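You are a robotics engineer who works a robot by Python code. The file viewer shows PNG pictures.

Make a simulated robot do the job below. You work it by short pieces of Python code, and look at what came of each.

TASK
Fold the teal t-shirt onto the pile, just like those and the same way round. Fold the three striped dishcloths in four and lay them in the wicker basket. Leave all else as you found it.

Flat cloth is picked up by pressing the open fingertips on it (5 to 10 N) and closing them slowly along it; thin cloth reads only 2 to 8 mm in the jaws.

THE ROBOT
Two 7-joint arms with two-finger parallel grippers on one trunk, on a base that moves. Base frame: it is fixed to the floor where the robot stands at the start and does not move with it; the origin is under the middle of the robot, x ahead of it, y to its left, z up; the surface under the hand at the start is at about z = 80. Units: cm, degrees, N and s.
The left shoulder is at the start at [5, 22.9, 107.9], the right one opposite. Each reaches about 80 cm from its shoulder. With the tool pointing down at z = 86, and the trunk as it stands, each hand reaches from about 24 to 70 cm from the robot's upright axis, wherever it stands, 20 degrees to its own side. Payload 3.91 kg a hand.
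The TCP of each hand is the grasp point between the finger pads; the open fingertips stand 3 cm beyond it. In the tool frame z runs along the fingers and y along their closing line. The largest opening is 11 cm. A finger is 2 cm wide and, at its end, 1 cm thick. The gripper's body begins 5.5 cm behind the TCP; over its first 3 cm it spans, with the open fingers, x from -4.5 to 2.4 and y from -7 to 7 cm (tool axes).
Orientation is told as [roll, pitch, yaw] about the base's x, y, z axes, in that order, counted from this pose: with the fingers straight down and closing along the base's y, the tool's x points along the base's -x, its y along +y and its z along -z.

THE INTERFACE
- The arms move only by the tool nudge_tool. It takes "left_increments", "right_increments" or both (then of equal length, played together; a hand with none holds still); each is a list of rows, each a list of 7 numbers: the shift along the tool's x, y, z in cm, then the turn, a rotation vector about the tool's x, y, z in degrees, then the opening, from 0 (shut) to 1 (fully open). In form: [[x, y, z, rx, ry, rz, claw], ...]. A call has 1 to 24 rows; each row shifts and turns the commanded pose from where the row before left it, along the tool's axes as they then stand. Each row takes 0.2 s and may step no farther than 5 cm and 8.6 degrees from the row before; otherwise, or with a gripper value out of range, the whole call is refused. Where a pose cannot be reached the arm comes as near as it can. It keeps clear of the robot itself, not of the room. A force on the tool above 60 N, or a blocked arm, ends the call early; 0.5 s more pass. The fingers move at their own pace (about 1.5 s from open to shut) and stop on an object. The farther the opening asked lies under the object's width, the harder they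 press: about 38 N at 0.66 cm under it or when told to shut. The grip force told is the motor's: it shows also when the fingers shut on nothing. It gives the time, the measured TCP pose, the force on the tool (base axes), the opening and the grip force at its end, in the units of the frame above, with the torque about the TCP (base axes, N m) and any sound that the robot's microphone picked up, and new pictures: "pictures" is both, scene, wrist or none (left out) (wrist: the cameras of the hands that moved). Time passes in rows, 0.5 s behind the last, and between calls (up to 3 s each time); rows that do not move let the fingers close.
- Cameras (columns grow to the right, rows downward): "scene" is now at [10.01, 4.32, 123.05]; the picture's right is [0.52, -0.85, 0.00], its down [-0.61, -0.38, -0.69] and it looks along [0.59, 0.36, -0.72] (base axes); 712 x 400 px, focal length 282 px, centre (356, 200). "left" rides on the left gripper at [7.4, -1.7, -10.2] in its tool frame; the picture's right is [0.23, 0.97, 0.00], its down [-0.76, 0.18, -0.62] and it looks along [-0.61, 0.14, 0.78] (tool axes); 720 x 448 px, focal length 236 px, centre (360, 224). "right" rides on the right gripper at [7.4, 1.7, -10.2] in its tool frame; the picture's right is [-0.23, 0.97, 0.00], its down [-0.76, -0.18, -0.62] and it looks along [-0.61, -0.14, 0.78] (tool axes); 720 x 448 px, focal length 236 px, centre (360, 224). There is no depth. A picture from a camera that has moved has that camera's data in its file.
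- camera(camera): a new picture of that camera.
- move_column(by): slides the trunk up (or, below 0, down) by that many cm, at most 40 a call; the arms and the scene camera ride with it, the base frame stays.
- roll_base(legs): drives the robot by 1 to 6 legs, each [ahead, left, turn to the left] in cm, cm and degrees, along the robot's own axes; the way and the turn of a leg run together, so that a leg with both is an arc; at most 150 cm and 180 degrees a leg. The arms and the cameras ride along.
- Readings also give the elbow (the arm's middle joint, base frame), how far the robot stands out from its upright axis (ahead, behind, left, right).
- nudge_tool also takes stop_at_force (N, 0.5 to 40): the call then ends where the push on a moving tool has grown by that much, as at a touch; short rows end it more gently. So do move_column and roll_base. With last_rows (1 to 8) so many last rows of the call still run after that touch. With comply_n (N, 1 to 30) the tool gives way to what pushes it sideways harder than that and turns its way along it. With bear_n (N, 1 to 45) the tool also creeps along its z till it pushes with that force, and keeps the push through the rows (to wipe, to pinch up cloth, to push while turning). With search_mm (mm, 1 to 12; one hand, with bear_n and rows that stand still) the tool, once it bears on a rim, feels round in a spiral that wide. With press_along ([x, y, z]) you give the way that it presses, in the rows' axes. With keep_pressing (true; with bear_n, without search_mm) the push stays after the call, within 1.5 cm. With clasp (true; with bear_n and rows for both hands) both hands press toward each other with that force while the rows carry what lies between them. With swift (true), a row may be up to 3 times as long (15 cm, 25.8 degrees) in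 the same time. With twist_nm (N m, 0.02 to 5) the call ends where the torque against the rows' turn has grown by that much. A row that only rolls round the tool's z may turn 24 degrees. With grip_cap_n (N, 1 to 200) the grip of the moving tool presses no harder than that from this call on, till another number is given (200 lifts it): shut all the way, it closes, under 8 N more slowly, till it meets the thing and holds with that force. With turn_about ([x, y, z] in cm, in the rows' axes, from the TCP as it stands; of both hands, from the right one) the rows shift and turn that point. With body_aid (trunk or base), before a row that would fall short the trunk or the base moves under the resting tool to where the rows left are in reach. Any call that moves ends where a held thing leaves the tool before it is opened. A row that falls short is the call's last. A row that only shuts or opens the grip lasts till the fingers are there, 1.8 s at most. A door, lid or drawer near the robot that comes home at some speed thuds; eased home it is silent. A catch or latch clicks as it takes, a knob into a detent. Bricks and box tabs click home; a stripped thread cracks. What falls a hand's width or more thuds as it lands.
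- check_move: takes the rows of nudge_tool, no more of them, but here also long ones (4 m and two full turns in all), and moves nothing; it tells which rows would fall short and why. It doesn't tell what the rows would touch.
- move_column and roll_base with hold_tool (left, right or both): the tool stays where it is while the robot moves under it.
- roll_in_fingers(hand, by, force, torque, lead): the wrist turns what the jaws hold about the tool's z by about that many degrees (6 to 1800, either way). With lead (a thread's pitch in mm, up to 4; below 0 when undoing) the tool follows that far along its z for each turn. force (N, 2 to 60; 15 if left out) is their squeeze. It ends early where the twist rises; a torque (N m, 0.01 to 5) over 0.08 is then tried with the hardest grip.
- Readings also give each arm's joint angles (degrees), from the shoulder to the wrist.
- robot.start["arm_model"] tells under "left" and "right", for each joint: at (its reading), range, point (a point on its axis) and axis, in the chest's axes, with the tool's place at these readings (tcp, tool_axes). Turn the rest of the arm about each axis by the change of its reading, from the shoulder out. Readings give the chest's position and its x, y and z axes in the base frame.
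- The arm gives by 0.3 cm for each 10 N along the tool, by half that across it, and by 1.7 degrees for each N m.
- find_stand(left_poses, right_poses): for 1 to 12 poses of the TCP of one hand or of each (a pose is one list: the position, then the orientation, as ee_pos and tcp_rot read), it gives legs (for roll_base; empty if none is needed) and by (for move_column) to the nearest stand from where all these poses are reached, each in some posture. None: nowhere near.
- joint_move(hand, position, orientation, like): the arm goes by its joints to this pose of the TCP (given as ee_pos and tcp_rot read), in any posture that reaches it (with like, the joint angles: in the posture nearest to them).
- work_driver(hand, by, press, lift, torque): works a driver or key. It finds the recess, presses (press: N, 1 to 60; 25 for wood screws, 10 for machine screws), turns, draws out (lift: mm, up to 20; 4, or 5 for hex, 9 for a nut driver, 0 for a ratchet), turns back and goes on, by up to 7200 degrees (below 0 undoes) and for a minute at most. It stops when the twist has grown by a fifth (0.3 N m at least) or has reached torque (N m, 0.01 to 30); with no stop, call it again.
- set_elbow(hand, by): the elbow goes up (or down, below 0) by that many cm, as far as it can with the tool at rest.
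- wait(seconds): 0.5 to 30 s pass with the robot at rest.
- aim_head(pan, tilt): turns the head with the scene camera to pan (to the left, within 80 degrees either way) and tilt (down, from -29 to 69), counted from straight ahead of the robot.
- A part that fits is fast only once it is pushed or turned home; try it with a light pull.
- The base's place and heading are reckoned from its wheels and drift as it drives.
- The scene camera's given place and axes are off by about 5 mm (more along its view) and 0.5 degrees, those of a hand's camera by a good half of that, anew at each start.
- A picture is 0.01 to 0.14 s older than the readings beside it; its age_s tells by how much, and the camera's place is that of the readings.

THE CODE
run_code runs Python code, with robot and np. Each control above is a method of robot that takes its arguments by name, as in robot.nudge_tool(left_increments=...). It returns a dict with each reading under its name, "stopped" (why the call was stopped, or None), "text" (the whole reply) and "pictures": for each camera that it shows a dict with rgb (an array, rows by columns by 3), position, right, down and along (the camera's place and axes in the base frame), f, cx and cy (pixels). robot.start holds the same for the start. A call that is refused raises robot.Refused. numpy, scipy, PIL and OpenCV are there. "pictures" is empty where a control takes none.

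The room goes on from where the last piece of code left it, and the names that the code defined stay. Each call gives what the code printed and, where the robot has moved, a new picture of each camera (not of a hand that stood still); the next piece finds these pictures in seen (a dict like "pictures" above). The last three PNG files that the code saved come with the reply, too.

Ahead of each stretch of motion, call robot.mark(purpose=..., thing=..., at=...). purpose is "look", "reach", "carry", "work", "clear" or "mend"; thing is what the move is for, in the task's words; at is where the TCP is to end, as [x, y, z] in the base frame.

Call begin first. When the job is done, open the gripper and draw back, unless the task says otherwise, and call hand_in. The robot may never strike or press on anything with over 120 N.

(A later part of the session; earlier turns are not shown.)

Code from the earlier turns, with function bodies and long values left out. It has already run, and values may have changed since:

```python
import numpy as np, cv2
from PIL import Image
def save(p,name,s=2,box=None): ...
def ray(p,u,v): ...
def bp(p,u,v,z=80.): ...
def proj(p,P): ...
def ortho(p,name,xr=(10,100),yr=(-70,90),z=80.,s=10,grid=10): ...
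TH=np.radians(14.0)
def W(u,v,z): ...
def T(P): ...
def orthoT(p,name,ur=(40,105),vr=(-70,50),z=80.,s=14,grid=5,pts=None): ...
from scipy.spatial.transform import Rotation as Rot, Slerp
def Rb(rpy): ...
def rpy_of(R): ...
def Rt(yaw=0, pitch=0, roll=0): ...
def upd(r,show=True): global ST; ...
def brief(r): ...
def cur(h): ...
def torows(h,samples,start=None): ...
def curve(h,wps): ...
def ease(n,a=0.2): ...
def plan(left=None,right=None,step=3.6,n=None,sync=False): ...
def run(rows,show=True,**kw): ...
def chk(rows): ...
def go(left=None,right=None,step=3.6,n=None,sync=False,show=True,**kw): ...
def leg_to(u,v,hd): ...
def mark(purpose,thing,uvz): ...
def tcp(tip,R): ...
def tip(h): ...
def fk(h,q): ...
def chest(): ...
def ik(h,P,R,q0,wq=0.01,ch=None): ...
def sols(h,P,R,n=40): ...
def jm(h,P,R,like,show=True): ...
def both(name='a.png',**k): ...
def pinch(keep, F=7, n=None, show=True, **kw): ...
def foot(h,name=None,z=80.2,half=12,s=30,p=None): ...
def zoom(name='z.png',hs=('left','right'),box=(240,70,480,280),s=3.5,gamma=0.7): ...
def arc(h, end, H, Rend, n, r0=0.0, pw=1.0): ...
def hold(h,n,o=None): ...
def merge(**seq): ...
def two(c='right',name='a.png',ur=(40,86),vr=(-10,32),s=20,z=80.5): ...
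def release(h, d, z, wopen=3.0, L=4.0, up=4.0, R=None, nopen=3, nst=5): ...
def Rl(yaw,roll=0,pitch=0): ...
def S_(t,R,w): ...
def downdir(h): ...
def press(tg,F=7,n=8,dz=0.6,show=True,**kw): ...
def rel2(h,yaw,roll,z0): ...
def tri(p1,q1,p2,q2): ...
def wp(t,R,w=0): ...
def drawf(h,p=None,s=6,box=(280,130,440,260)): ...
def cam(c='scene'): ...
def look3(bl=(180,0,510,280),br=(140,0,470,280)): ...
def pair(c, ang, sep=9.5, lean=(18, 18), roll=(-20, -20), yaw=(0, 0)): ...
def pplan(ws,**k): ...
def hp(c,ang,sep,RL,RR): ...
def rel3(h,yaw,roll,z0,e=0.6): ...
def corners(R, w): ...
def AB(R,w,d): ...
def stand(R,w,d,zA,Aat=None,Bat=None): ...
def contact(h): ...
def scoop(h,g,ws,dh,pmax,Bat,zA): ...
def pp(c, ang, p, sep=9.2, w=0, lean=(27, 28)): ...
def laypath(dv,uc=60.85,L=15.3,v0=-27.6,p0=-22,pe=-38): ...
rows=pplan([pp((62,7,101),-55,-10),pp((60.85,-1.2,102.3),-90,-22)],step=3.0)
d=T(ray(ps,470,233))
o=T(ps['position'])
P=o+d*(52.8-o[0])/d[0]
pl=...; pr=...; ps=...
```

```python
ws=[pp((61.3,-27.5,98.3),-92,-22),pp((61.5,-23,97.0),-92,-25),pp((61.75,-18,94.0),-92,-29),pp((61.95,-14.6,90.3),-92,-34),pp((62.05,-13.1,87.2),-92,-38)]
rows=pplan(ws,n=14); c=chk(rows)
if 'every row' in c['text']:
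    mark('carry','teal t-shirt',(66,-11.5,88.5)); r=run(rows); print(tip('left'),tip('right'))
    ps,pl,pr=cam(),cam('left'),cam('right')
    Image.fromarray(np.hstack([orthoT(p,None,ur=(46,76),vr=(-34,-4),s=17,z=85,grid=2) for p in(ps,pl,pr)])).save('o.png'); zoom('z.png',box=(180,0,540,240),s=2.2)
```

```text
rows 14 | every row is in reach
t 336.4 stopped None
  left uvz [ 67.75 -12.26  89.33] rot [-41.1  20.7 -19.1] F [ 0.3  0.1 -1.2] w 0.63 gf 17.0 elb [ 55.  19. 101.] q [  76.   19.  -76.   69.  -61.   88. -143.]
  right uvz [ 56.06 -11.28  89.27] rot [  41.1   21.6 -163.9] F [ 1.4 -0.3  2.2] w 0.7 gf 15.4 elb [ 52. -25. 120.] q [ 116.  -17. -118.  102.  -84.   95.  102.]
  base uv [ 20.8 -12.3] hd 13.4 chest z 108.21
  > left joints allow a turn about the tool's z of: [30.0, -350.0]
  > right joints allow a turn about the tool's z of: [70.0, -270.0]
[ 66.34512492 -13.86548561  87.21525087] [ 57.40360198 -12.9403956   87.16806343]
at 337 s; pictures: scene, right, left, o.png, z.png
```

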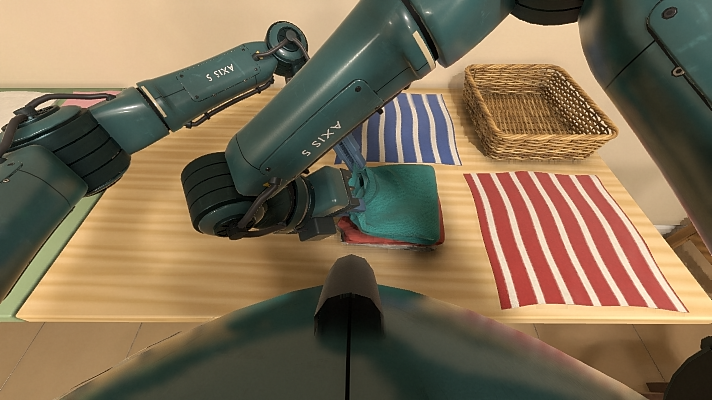

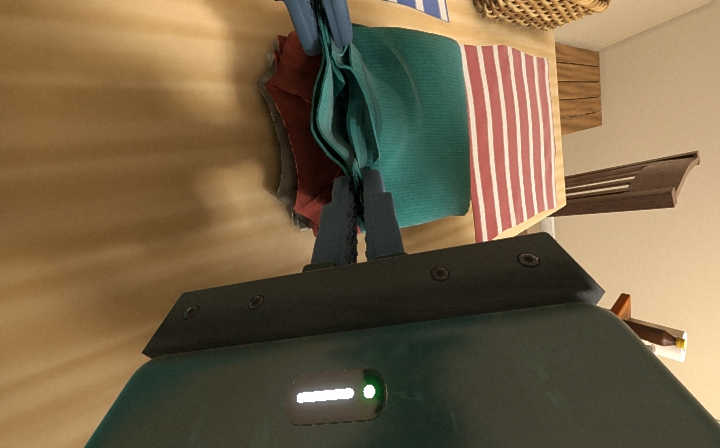

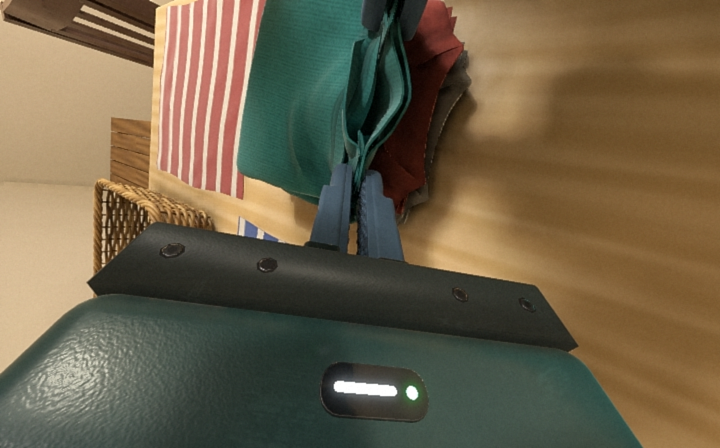

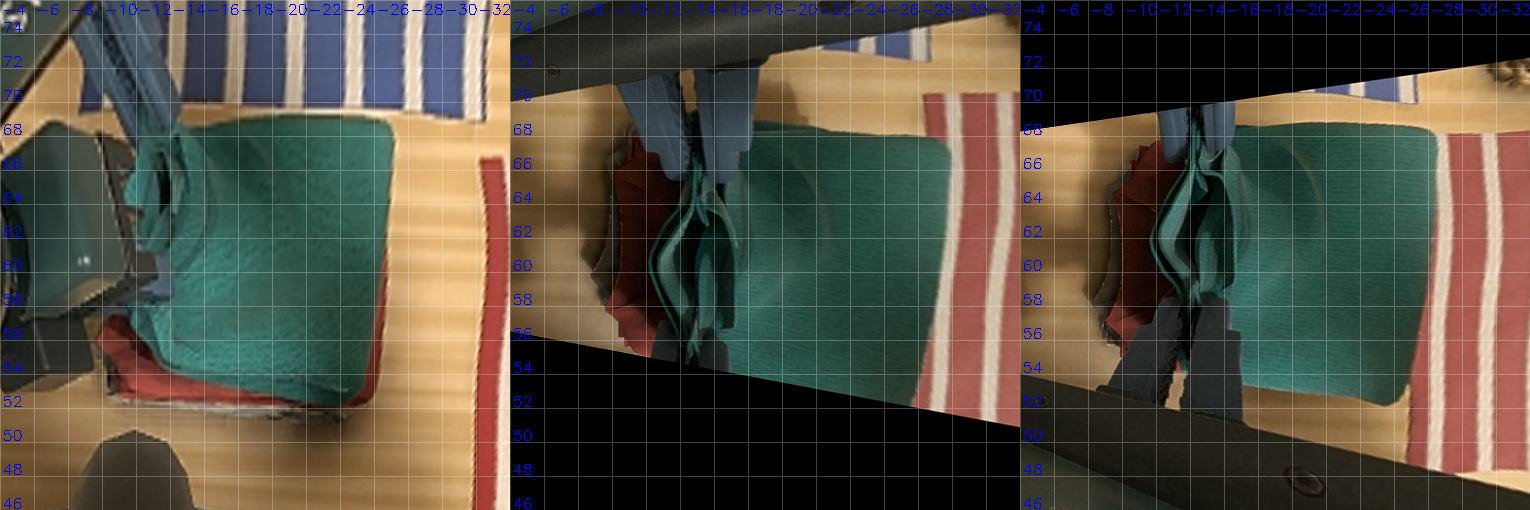

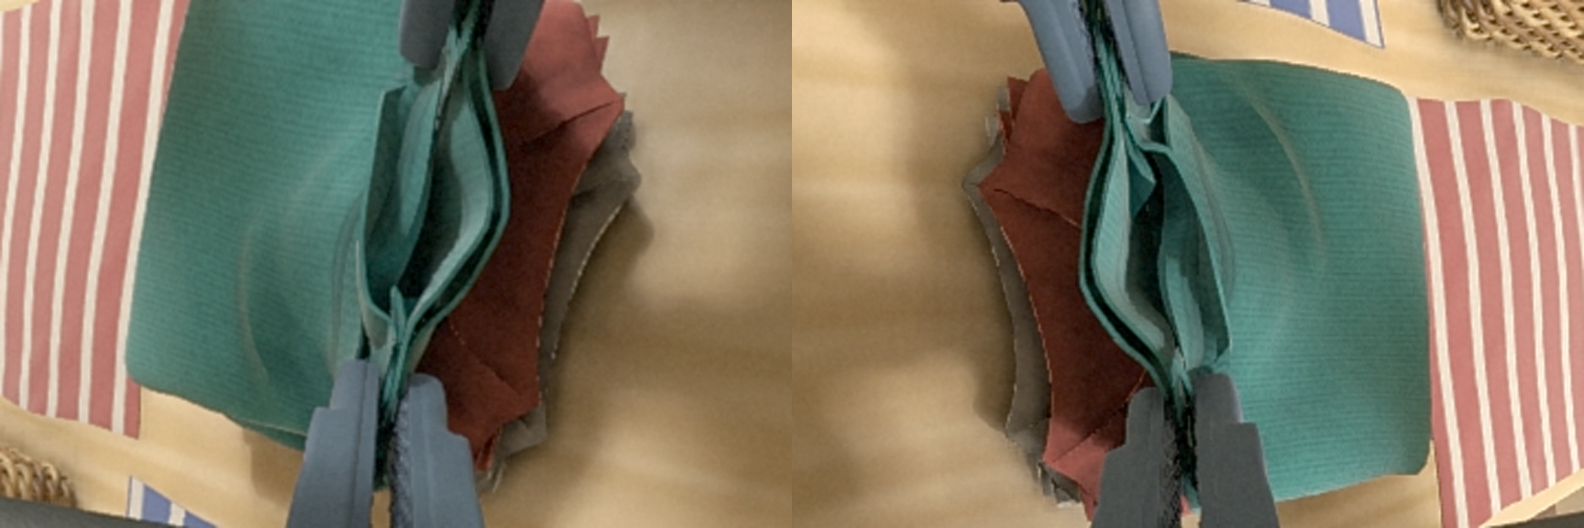

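```python
print(tri(pl,(180+625/2.2,95/2.2),pr,(180+253/2.2,463/2.2)), tri(pl,(180+487/2.2,470/2.2),pr,(180+188/2.2,185/2.2)))
print('teal collar',tri(pl,(180+382/2.2,92/2.2),pr,(180+(1228-792)/2.2,362/2.2)),'fold corner',tri(pl,(180+130/2.2,375/2.2),pr,(180+(1405-792)/2.2,88/2.2)))
def pp2(Bv,zB,w,p,uc=62.05,ang=-92):
    # place the pair by its lower (+v) fingers: inner face at Bv, lowest corner at zB
    out=[]
    for h,(P,R,_) in zip(('left','right'),pp((uc,0,0),ang,p,w=w)):
        t=P+3*T(R[:,2]); B,A=AB(R,max(w,0.65),(0,1)); t=t+np.array([0,Bv-B[:2].mean(0)[1],0]); t[2]=zB-B[:,2].min()
        out.append(S_(t,R,w))
        if h=='right': print('A inner v %.1f low %.1f | tip %s'%((t+A)[:2].mean(0)[1],(t+A)[:,2].min(),t.round(1)))
    return out
seq=[pp2(*a) for a in((-12.5,85.4,0,-40),(-12.3,84.8,0,-42),(-12.2,84.7,1.2,-42),(-12.0,84.7,1.8,-41),(-11.6,84.7,2.2,-40),(-10.8,84.7,2.2,-39),(-9.9,84.7,2.2,-38),(-9,84.7,2.2,-37),(-8.1,84.7,2.2,-36),(-7.3,84.9,2.2,-34),(-6.8,85.8,2.2,-30),(-6.8,87.6,2.2,-25),(-7.3,90,2.2,-20),(-8,92.5,2.2,-15))]
rows={'left':torows('left',[s[0] for s in seq]),'right':torows('right',[s[1] for s in seq])}; c=chk(rows)
```

```text
(array([57. , -9.7, 83.7]), 0.52) (array([ 68.8, -13.1,  76.3]), 2.11)
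teal collar (array([ 58.7, -14.6,  88.1]), 0.79) fold corner (array([ 67.3, -26.1,  86.9]), 0.56)
A inner v -12.8 low 86.5 | tip [ 57.5 -12.6  86.6]
A inner v -12.6 low 85.9 | tip [ 57.5 -12.4  86. ]
A inner v -12.9 low 86.2 | tip [ 57.5 -12.5  86.1]
A inner v -13.2 low 86.5 | tip [ 57.5 -12.5  86.3]
A inner v -13.1 low 86.8 | tip [ 57.5 -12.3  86.4]
A inner v -12.3 low 86.7 | tip [ 57.5 -11.5  86.4]
A inner v -11.5 low 86.7 | tip [ 57.5 -10.6  86.4]
A inner v -10.6 low 86.6 | tip [57.5 -9.7 86.3]
A inner v -9.7 low 86.6 | tip [57.5 -8.8 86.3]
A inner v -9.0 low 86.7 | tip [57.5 -8.1 86.5]
A inner v -8.5 low 87.4 | tip [57.5 -7.6 87.3]
A inner v -8.6 low 89.0 | tip [57.5 -7.6 88.9]
A inner v -9.2 low 91.1 | tip [57.5 -8.2 91.2]
A inner v -10.0 low 93.3 | tip [57.5 -8.9 93.5]
rows 14 | every row is in reach
at 337 s; pictures: scene
```

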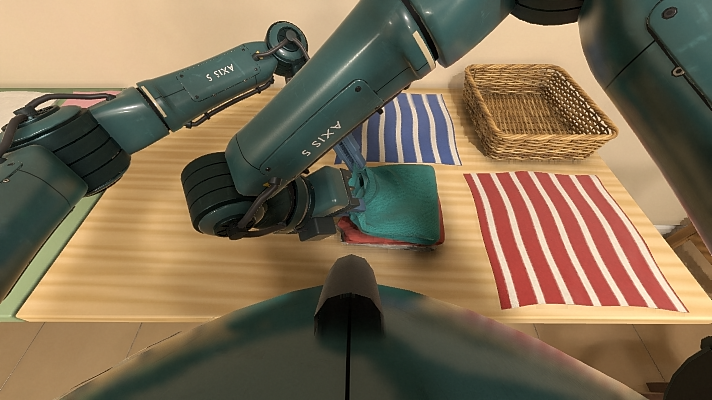

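```python
mark('clear','teal t-shirt',(66,-8,96)); r=run(rows)
ps,pl,pr=cam(),cam('left'),cam('right')
Image.fromarray(np.hstack([orthoT(p,None,ur=(46,76),vr=(-34,-4),s=17,z=85.5,grid=2) for p in(ps,pl,pr)])).save('o.png'); zoom('z.png',box=(180,0,540,240),s=2.2)
```

```text
t 340.0 stopped None
  left uvz [67.75 -9.01 96.06] rot [-16.8  26.1  -9.8] F [ 0.3 -0.4 -1.2] w 2.18 gf 0.0 elb [ 56.  17. 108.] q [  90.   16.  -82.   67.  -63.  104. -129.]
  right uvz [56.02 -8.1  96.05] rot [  17.2   27.4 -174. ] F [ 1.1 -0.5  1.7] w 2.15 gf 0.1 elb [ 52. -31. 124.] q [ 122.   -5. -105.  109.  -86.   88.  108.]
  base uv [ 20.8 -12.3] hd 13.4 chest z 108.15
  > left joints allow a turn about the tool's z of: [40.0, -330.0]
  > right joints allow a turn about the tool's z of: [60.0, -280.0]
at 340 s; pictures: scene, right, left, o.png, z.png
```

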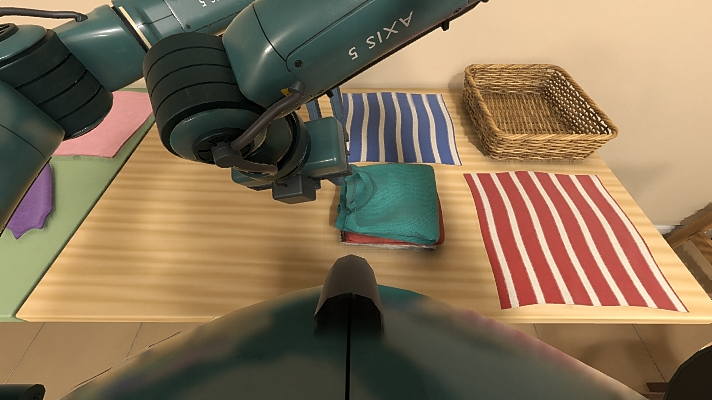

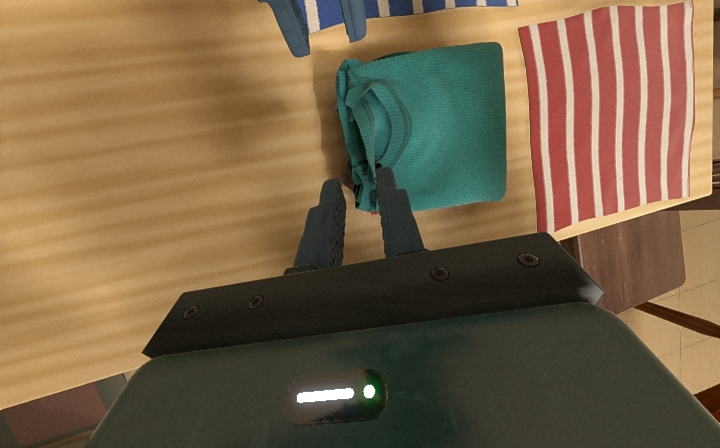

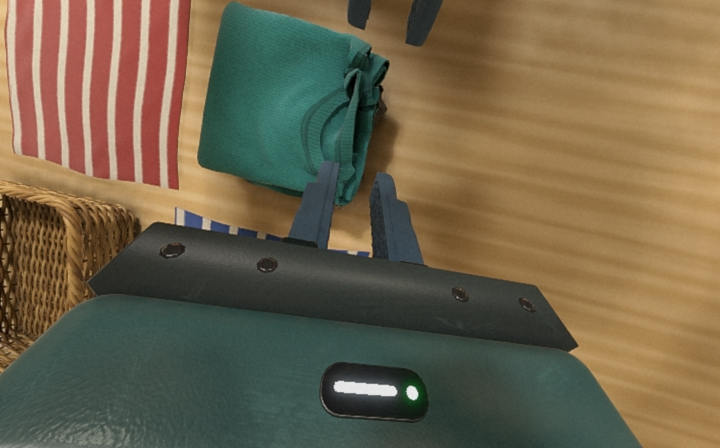

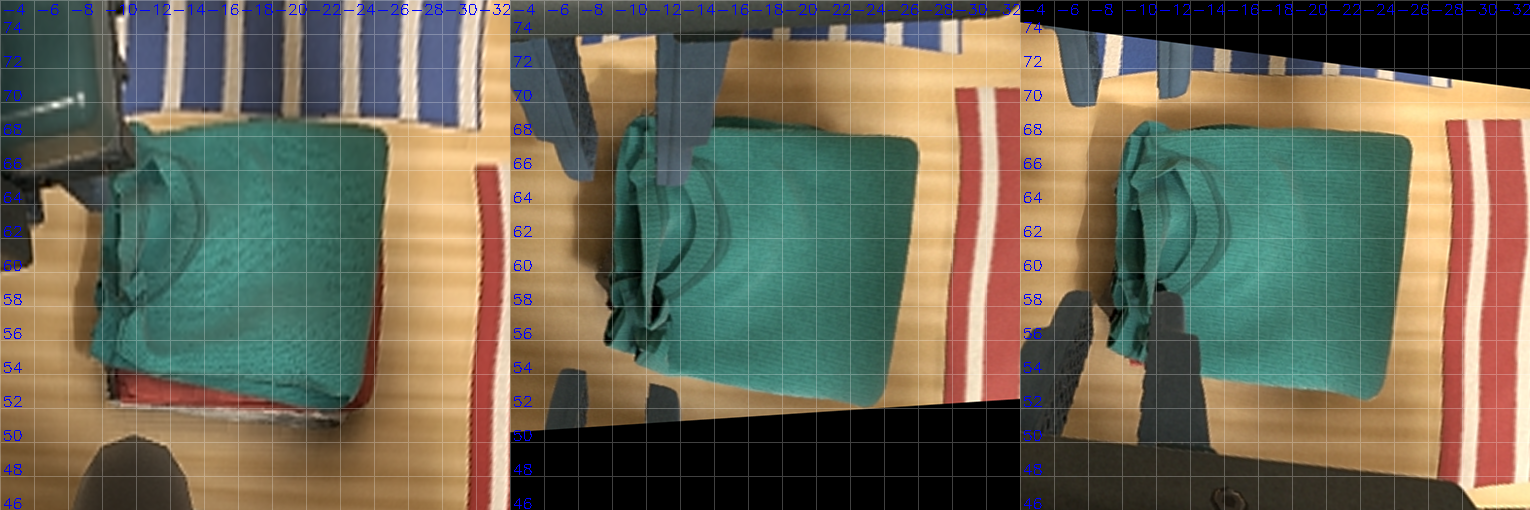

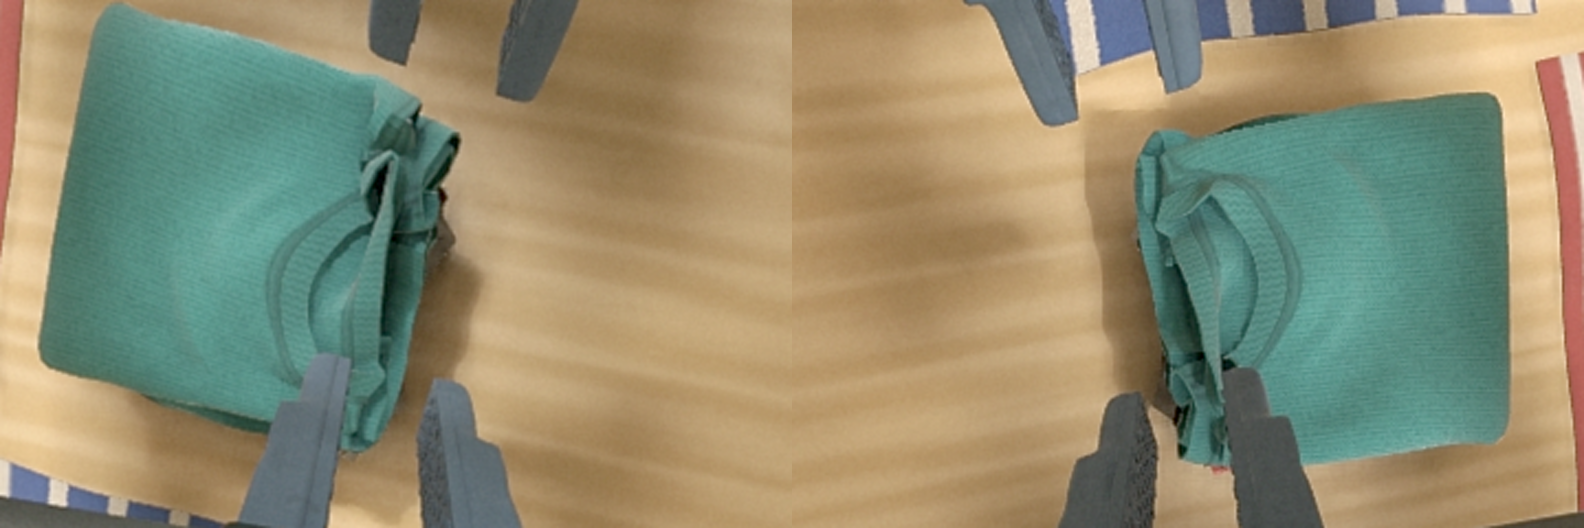

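```python
save(pl,'a.png',7,(290,20,420,215)); save(pr,'b.png',7,(320,45,440,225)); save(ps,'c.png',9,(325,150,455,260))
print('near tip',tri(pl,(352,70),pr,(376,190)),'far tip',tri(pl,(352,168),pr,(348,96)),'mid neck',tri(pl,(354,118),pr,(370,135)))
```

```text
near tip (array([ 56.9, -12.1,  85.8]), 1.27) far tip (array([ 65.4, -10.9,  86.7]), 0.48) mid neck (array([ 61.5, -11.4,  88.5]), 0.06)
at 340 s; pictures: a.png, b.png, c.png
```

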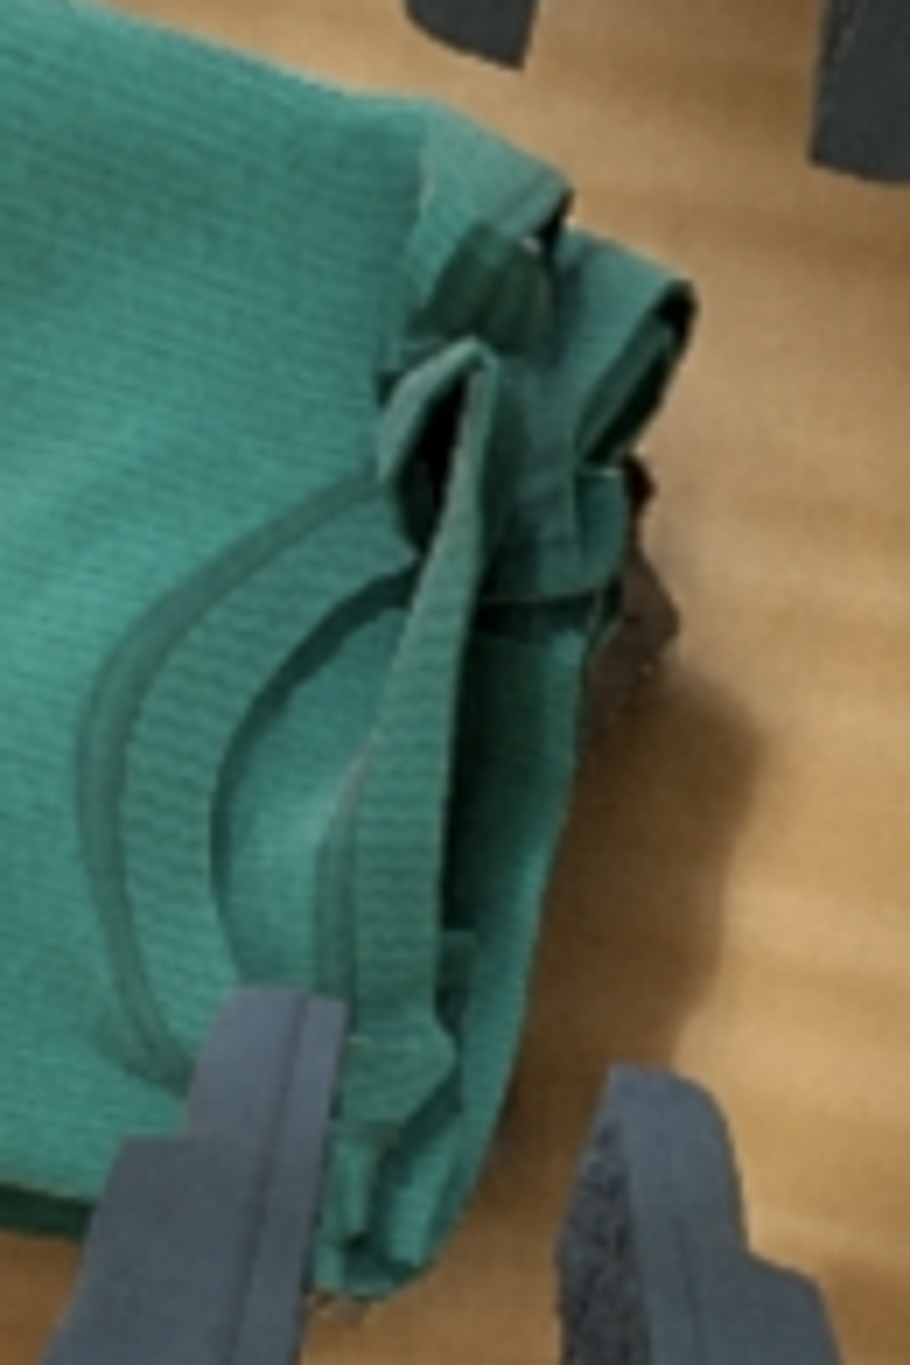

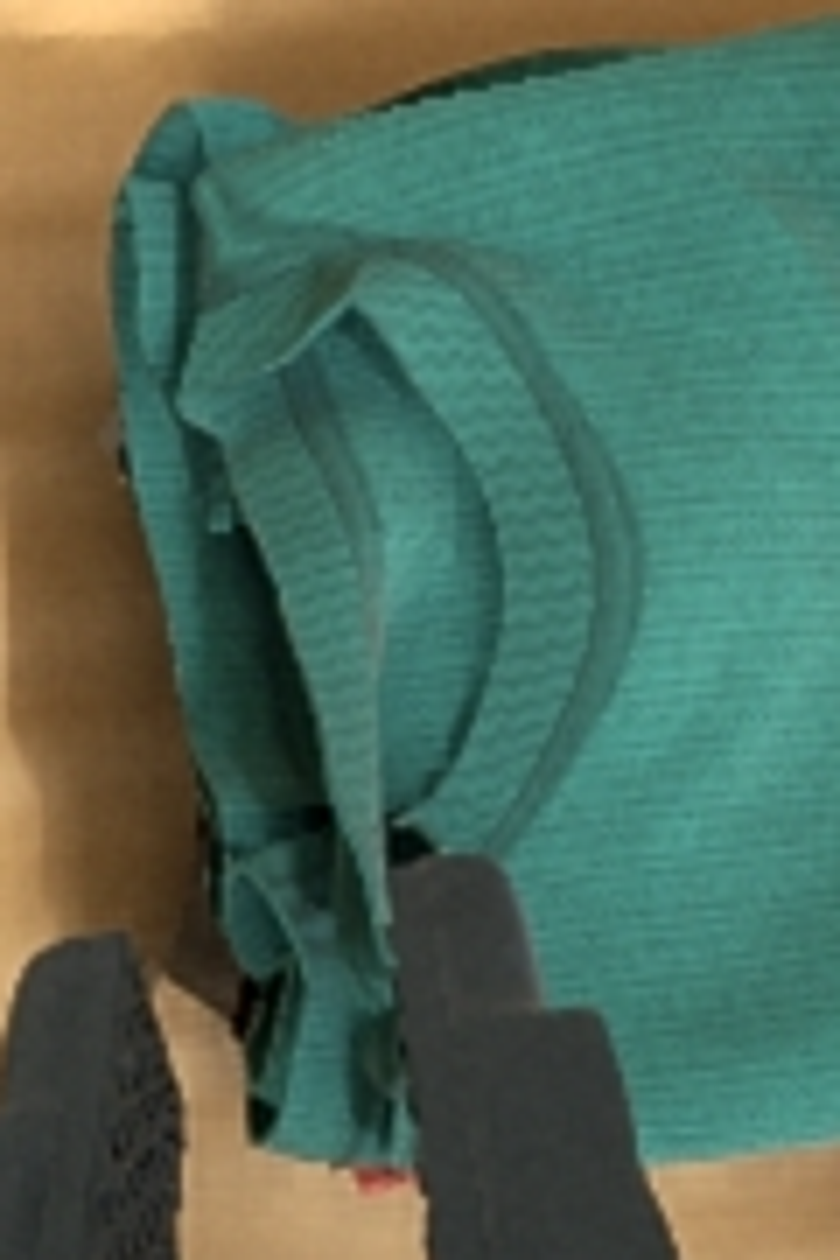

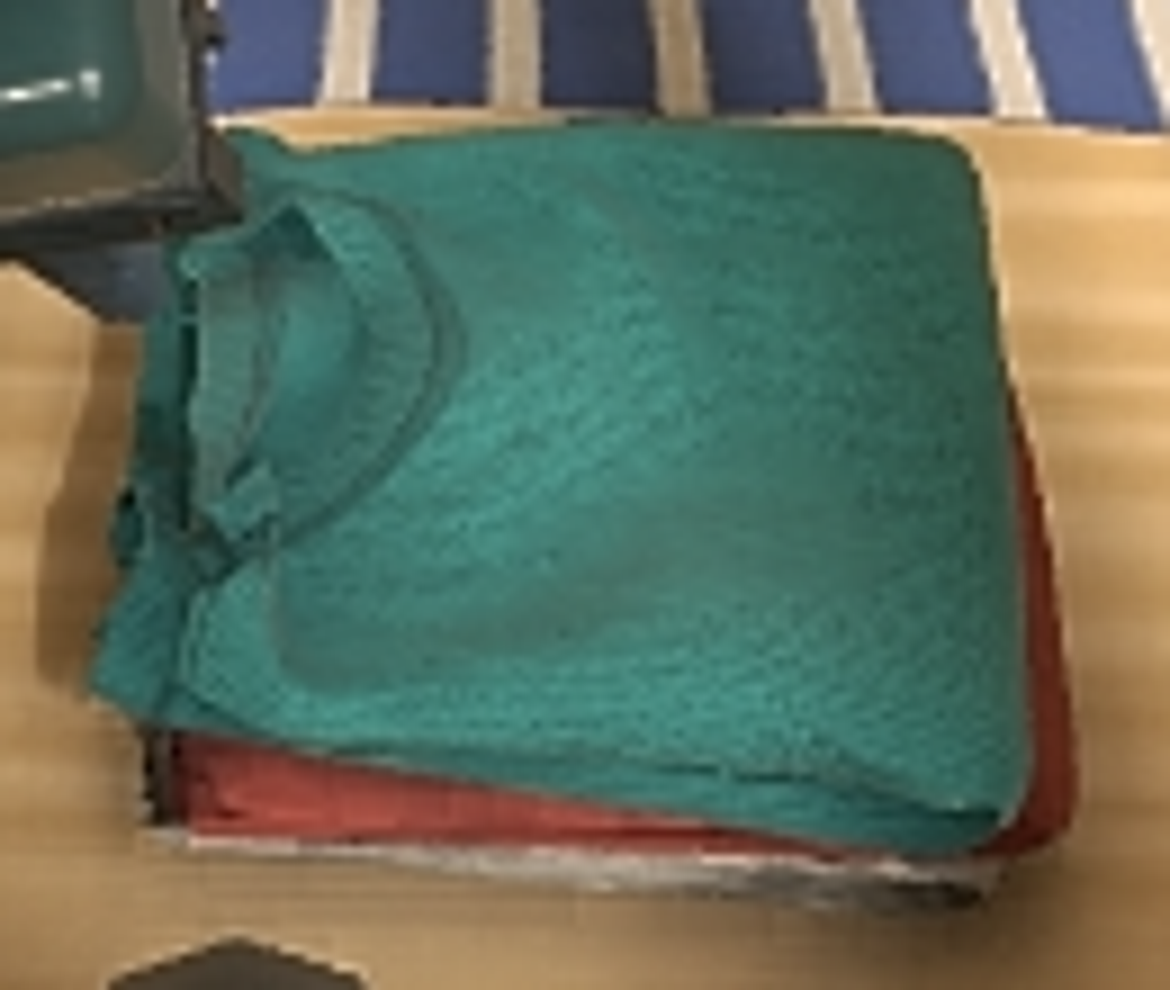

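```python
print(tri(pl,(301.4,125.7),pr,(411.7,124.3)),tri(pl,(290+212/7,20+830/7),pr,(320+503/7,45+585/7)))
print(tri(pl,(290+470/7,20+345/7),ps,(325+272/9,150+462/9)),tri(pr,(320+180/7,45+400/7),ps,(325+178/9,150+262/9)),tri(pl,(290+455/7,20+1065/7),pr,(320+180/7,45+400/7)))
def heights(p1,p2,ur,vr,zs,s=10,win=13):
    best=None
    for z in zs:
        a,b=[orthoT(p,None,ur=ur,vr=vr,z=z,s=s,grid=0).astype(np.float32).mean(2) for p in(p1,p2)]
        f=lambda x:cv2.GaussianBlur(x,(0,0),win/2)
        a=cv2.GaussianBlur(a,(0,0),0.8); b=cv2.GaussianBlur(b,(0,0),0.8)
        a=a-cv2.GaussianBlur(a,(0,0),5); b=b-cv2.GaussianBlur(b,(0,0),5)
        c=f(a*b)/np.sqrt(f(a*a)*f(b*b)+1e-3)
        if best is None: best=c; Zm=np.full(c.shape,z)
        else: m=c>best; best=np.where(m,c,best); Zm[m]=z
    return Zm,best
Zm,B=heights(pl,pr,(54,68),(-22,-8),np.arange(84,89.5,0.15))
np.set_printoptions(linewidth=200,suppress=True)
print(np.round(Zm[5::10,5::10],1)); print(np.round(B[5::10,5::10],1))
```

```text
(array([ 62.2, -16.7,  85.5]), 0.51) (array([ 62.8, -15.6,  82.6]), 0.49)
(array([ 57.8, -12.1,  88.3]), 0.77) (array([ 65.5, -10.7,  85. ]), 0.03) (array([ 65.7, -11. ,  84.4]), 0.43)
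[[85.7 86.3 89.  88.5 87.8 87.5 87.2 85.4 86.9 86.6 86.6 86.6 86.3 85.7]
 [86.9 86.9 86.9 88.8 89.4 87.8 84.8 84.8 87.  86.9 85.5 85.7 85.7 84.9]
 [84.  89.  89.4 89.4 89.4 89.4 84.2 84.  88.5 84.  84.2 85.2 84.9 84.9]
 [84.5 89.4 89.4 89.4 89.4 89.4 84.  89.3 88.7 84.  84.  85.2 84.3 84.3]
 [84.8 84.  84.  84.  89.4 84.5 84.  84.3 84.  88.4 87.9 84.9 84.3 84.3]
 [84.9 84.  84.  84.  88.7 88.8 88.2 89.4 89.4 88.2 87.8 84.9 84.8 89. ]
 [87.6 84.  84.  84.  87.5 87.8 88.2 88.4 88.1 88.4 86.3 84.3 84.2 88.8]
 [85.4 85.1 84.  89.4 86.9 87.  87.5 87.6 87.6 87.6 87.5 86.3 89.  88.8]
 [85.4 84.  85.2 84.  89.4 86.6 87.  87.2 87.3 87.3 87.  88.8 89.  88.8]
 [84.  89.1 84.  84.  89.4 89.4 87.  87.  87.  86.9 86.6 88.7 88.8 88.7]
 [88.2 88.7 88.1 89.4 88.5 87.9 87.  87.  86.7 86.9 86.7 86.4 89.4 88.7]
 [87.9 88.1 87.3 86.3 87.9 87.8 86.6 89.  86.4 86.9 86.  86.1 86.1 89.1]
 [87.6 87.3 84.5 84.9 84.9 86.7 89.  88.8 86.3 86.3 86.  87.9 87.9 88.2]
 [87.  84.  84.  84.  84.  85.4 86.9 86.9 86.  86.1 87.5 87.9 87.9 87.3]]
[[ 0.2  0.4  0.1  0.   0.1  0.3  0.3  0.4  0.5  0.6  0.7  0.7  0.7  0.7]
 [ 0.3  0.5  0.4  0.3  0.1 -0.   0.2  0.4  0.3  0.2  0.3  0.4  0.4  0.5]
 [ 0.4  0.3  0.3  0.4  0.4  0.1  0.3  0.3  0.1  0.1  0.2  0.4  0.4  0.5]
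 [ 0.5 -0.1 -0.1  0.1  0.4  0.   0.1  0.1  0.1  0.2  0.2  0.3  0.4  0.6]
 [ 0.5 -0.2 -0.1 -0.   0.1 -0.1 -0.1 -0.2  0.   0.2  0.1  0.2  0.3  0.5]
 [ 0.4 -0.2  0.   0.   0.3  0.1 -0.1 -0.1  0.2  0.3  0.2  0.2  0.2  0.5]
 [ 0.3  0.   0.1  0.1  0.3  0.5  0.5  0.5  0.4  0.4  0.2  0.2  0.2  0.6]
 [ 0.4  0.3  0.1 -0.1  0.2  0.7  0.7  0.7  0.7  0.6  0.3  0.2  0.2  0.7]
 [ 0.2  0.1  0.  -0.1  0.1  0.4  0.8  0.8  0.8  0.7  0.4  0.2  0.2  0.7]
 [-0.1 -0.  -0.  -0.1  0.1  0.1  0.6  0.7  0.7  0.6  0.3  0.1  0.3  0.7]
 [ 0.1  0.3  0.2 -0.  -0.   0.1  0.3  0.4  0.4  0.5  0.4  0.3  0.3  0.7]
 [ 0.1  0.2  0.2  0.2  0.1  0.2  0.2  0.4  0.6  0.6  0.5  0.4  0.3  0.7]
 [ 0.1  0.  -0.   0.2  0.1  0.2  0.2  0.3  0.7  0.6  0.5  0.4  0.4  0.6]
 [ 0.2  0.3  0.4  0.4  0.2  0.   0.3  0.5  0.7  0.8  0.8  0.8  0.8  0.7]]
at 340 s; pictures: none, as the robot has not moved
```

```python
print(tri(pr,(411.7,124.3),ps,(376.9,188.3)),tri(pl,(301.4,125.7),ps,(376.9,188.3)))
print('inner',tri(pr,(320+503/7,45+585/7),ps,(325+362/9,150+335/9)))
print('far notch',tri(pr,(320+352/7,45+305/7),ps,(325+297/9,150+208/9)))
print('far fold corner',tri(pr,(502,44),ps,(325+968/9,150+150/9)),'near',tri(pr,(505,198),ps,(325+1020/9,150+800/9)))
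```

```text
(array([ 62.1, -16.1,  86.5]), 0.17) (array([ 62.3, -16.4,  86.4]), 0.43)
inner (array([ 62. , -14.1,  86.8]), 0.27)
far notch (array([ 65.9, -13. ,  86.1]), 0.12)
far fold corner (array([ 67.5, -26.5,  86.1]), 0.03) near (array([ 52.7, -24.9,  85.8]), 0.06)
at 340 s; pictures: none, as the robot has not moved
```

```python
R=Rt(-90,0,-10)
rows=plan(left=[wp((64,2,96),Rt(25,12,-15),2.6),wp((54,14,96),Rt(80,0,-15),3)],
          right=[wp((58,-12,93.5),Rt(-150,-14,-12),4),wp((60.5,-17,90.5),Rt(-105,-3,-10),5.8),wp((61.4,-16.3,86.9),R,6)])
c=chk(rows)
if 'every row' in c['text']:
    mark('work','teal t-shirt',(61.4,-7.5,89.3)); r=run(rows,False)
    r=run({'right':torows('right',[S_((61.4,v,z),R,6) for v,z in((-15.6,86.5),(-14.6,86.3),(-13.5,86.2),(-12.4,86.1),(-11.3,86.0),(-10.2,85.95),(-9.2,85.95),(-8.3,86.1),(-7.7,87),(-7.7,88.8),(-8.5,91))])})
    ps,pr=cam(),cam('right'); save(ps,'c.png',9,(325,150,455,260)); save(pr,'b.png',4,(230,60,490,260))
```

```text
rows 19 | every row is in reach
t 347.2 stopped None
  left uvz [54.04 14.74 98.89] rot [-2.4 14.8 79.6] F [ 0.   0.2 -0.1] w 3.07 gf 0.1 elb [ 34.  41. 109.] q [ 98.  79. -78. 126. -67.  93. -49.]
  right uvz [61.47 -7.96 94.02] rot [  0.1 -10.  -90.4] F [0.5 0.4 0.4] w 6.07 gf 0.1 elb [ 56. -34. 115.] q [104.   1. -98.  86. -76.  94.  -7.]
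  base uv [ 20.8 -12.3] hd 13.4 chest z 107.89
  > right joints allow a turn about the tool's z of: [200.0, -160.0]
at 347 s; pictures: scene, right, left, c.png, b.png
```

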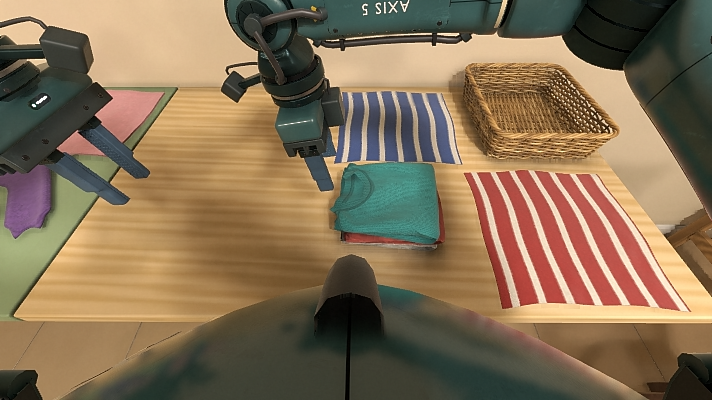

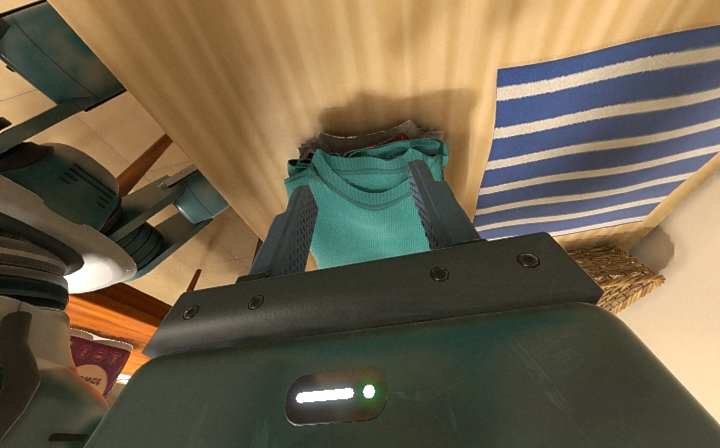

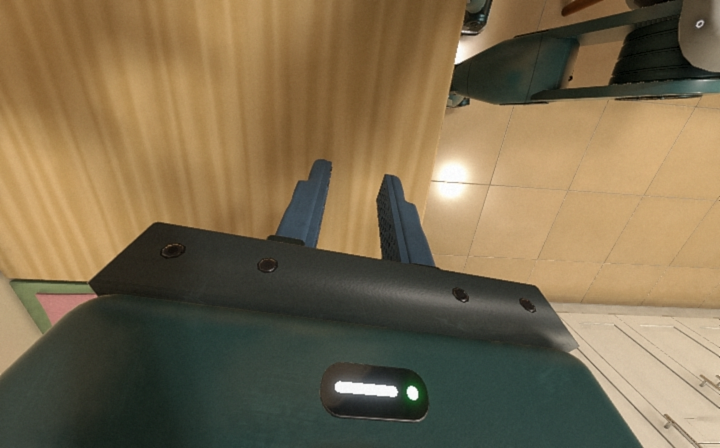

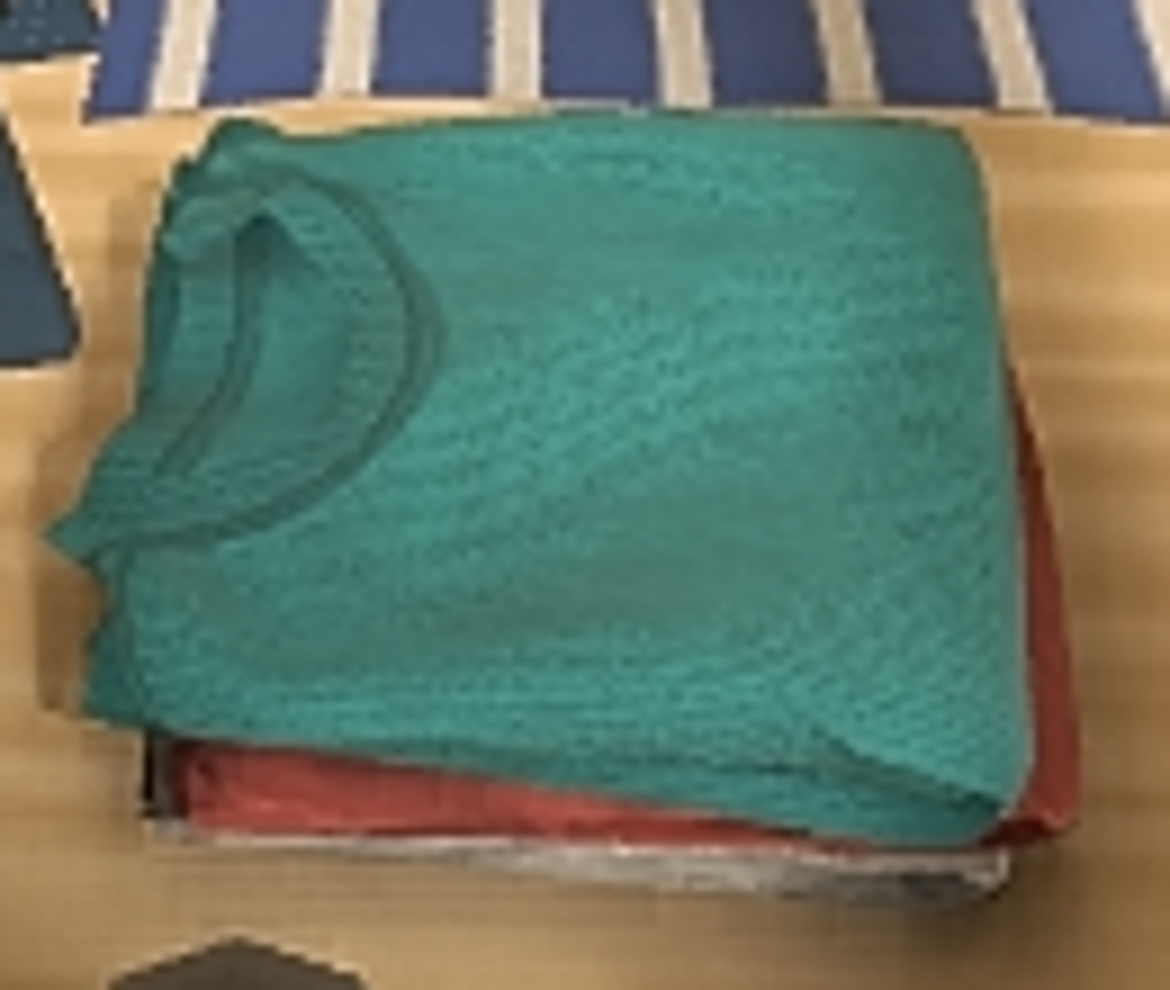

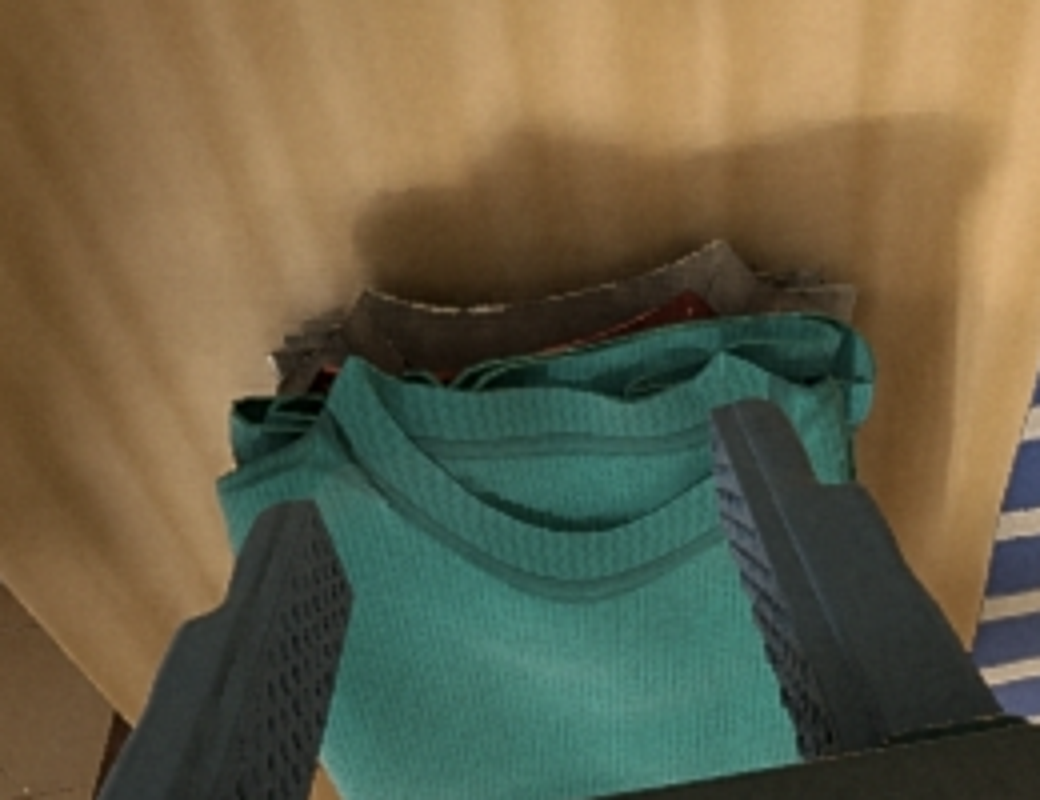

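```python
def campose(h,uvz,rot):
    R=Rot.from_euler('z',TH).as_matrix()@Rb(rot); P=W(*uvz); sg=1 if h=='left' else -1
    return dict(position=P+R@np.array([7.4,-1.7*sg,-10.2]),right=R@np.array([0.23*sg,0.97,0]),down=R@np.array([-0.76,0.18*sg,-0.62]),along=R@np.array([-0.61,0.14*sg,0.78]),f=236,cx=360,cy=224)
c1=campose('right',(54.35,-27.98,104.71),(24.5,26,-169.7)); c2=campose('right',(56.06,-11.28,89.27),(41.1,21.6,-163.9))
print('chair near top',tri(c1,(665,214),c2,(672,200)))
for q,c in(((665,214),c1),((672,200),c2),((698,158),c2)):
    o=T(c['position']); d=T(ray(c,*q)); print([(o+d*(v-o[1])/d[1]).round(0) for v in(-70,-80,-90,-120)])
orthoT(cam(),'o.png',ur=(40,106),vr=(-68,-4),s=14,z=80.1)
```

```text
chair near top (array([ 38.3, -86.2,  90.6]), 0.59)
[array([ 43., -70.,  98.]), array([ 40., -80.,  93.]), array([ 37., -90.,  89.]), array([  29., -120.,   76.])]
[array([ 42., -70.,  93.]), array([ 40., -80.,  91.]), array([ 37., -90.,  90.]), array([  30., -120.,   87.])]
[array([ 49., -70.,  95.]), array([ 47., -80.,  94.]), array([ 46., -90.,  93.]), array([  41., -120.,   91.])]
at 347 s; pictures: o.png
```

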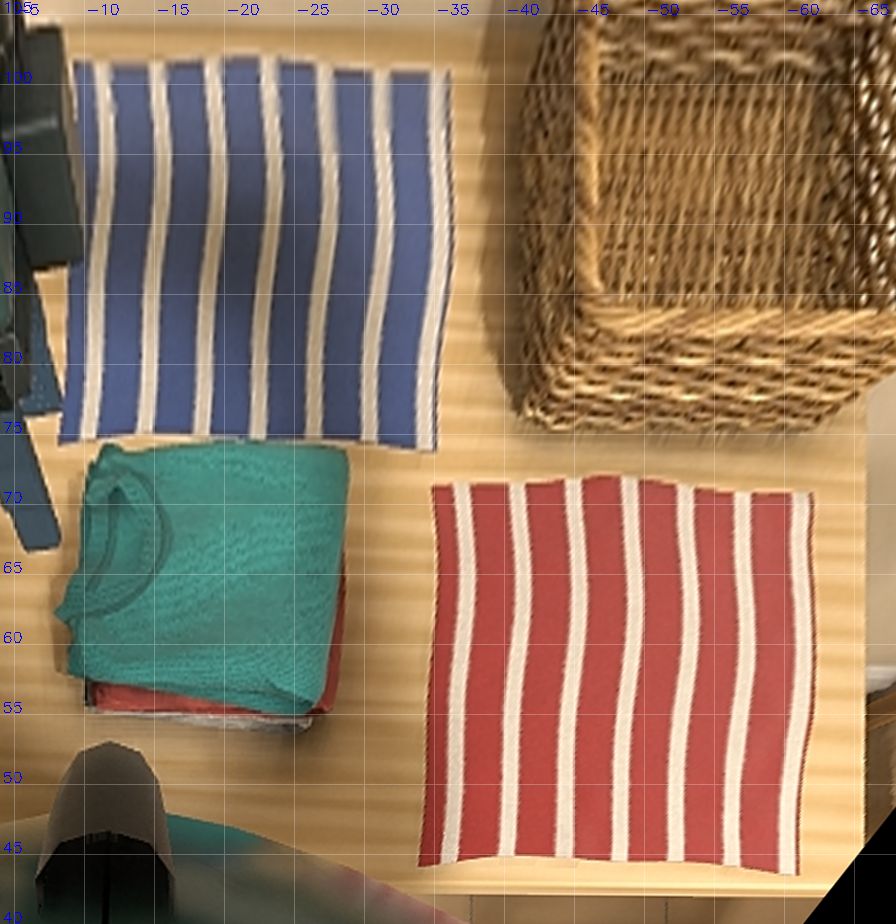

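```python
ps0=cam()
mark('reach','red striped dishcloth',(58,-39,94))
r=upd(robot.roll_base(legs=[leg_to(17.8,-42.5,14)]))
ps=cam(); save(ps0,'a.png',6,(450,50,630,170)); save(ps,'b.png',6,(310,45,480,165)); orthoT(ps,'o.png',ur=(40,80),vr=(-68,-26),s=20,z=80.1)
```

```text
t 350.5 stopped None
  left uvz [ 51.14 -15.32  98.88] rot [-2.4 14.8 80.1] F [ 0.7  0.2 -0.2] w 3.07 gf 0.1 elb [ 31.  10. 109.] q [ 98.  79. -78. 126. -67.  93. -49.]
  right uvz [ 58.76 -37.98  93.98] rot [ -0.  -10.1 -90. ] F [0.7 0.3 0.2] w 6.07 gf 0.0 elb [ 53. -64. 115.] q [104.   1. -98.  86. -76.  94.  -7.]
  base uv [ 18.1 -42.6] hd 14.3 chest z 107.88
at 350 s; pictures: scene, right, left, a.png, b.png, o.png
```

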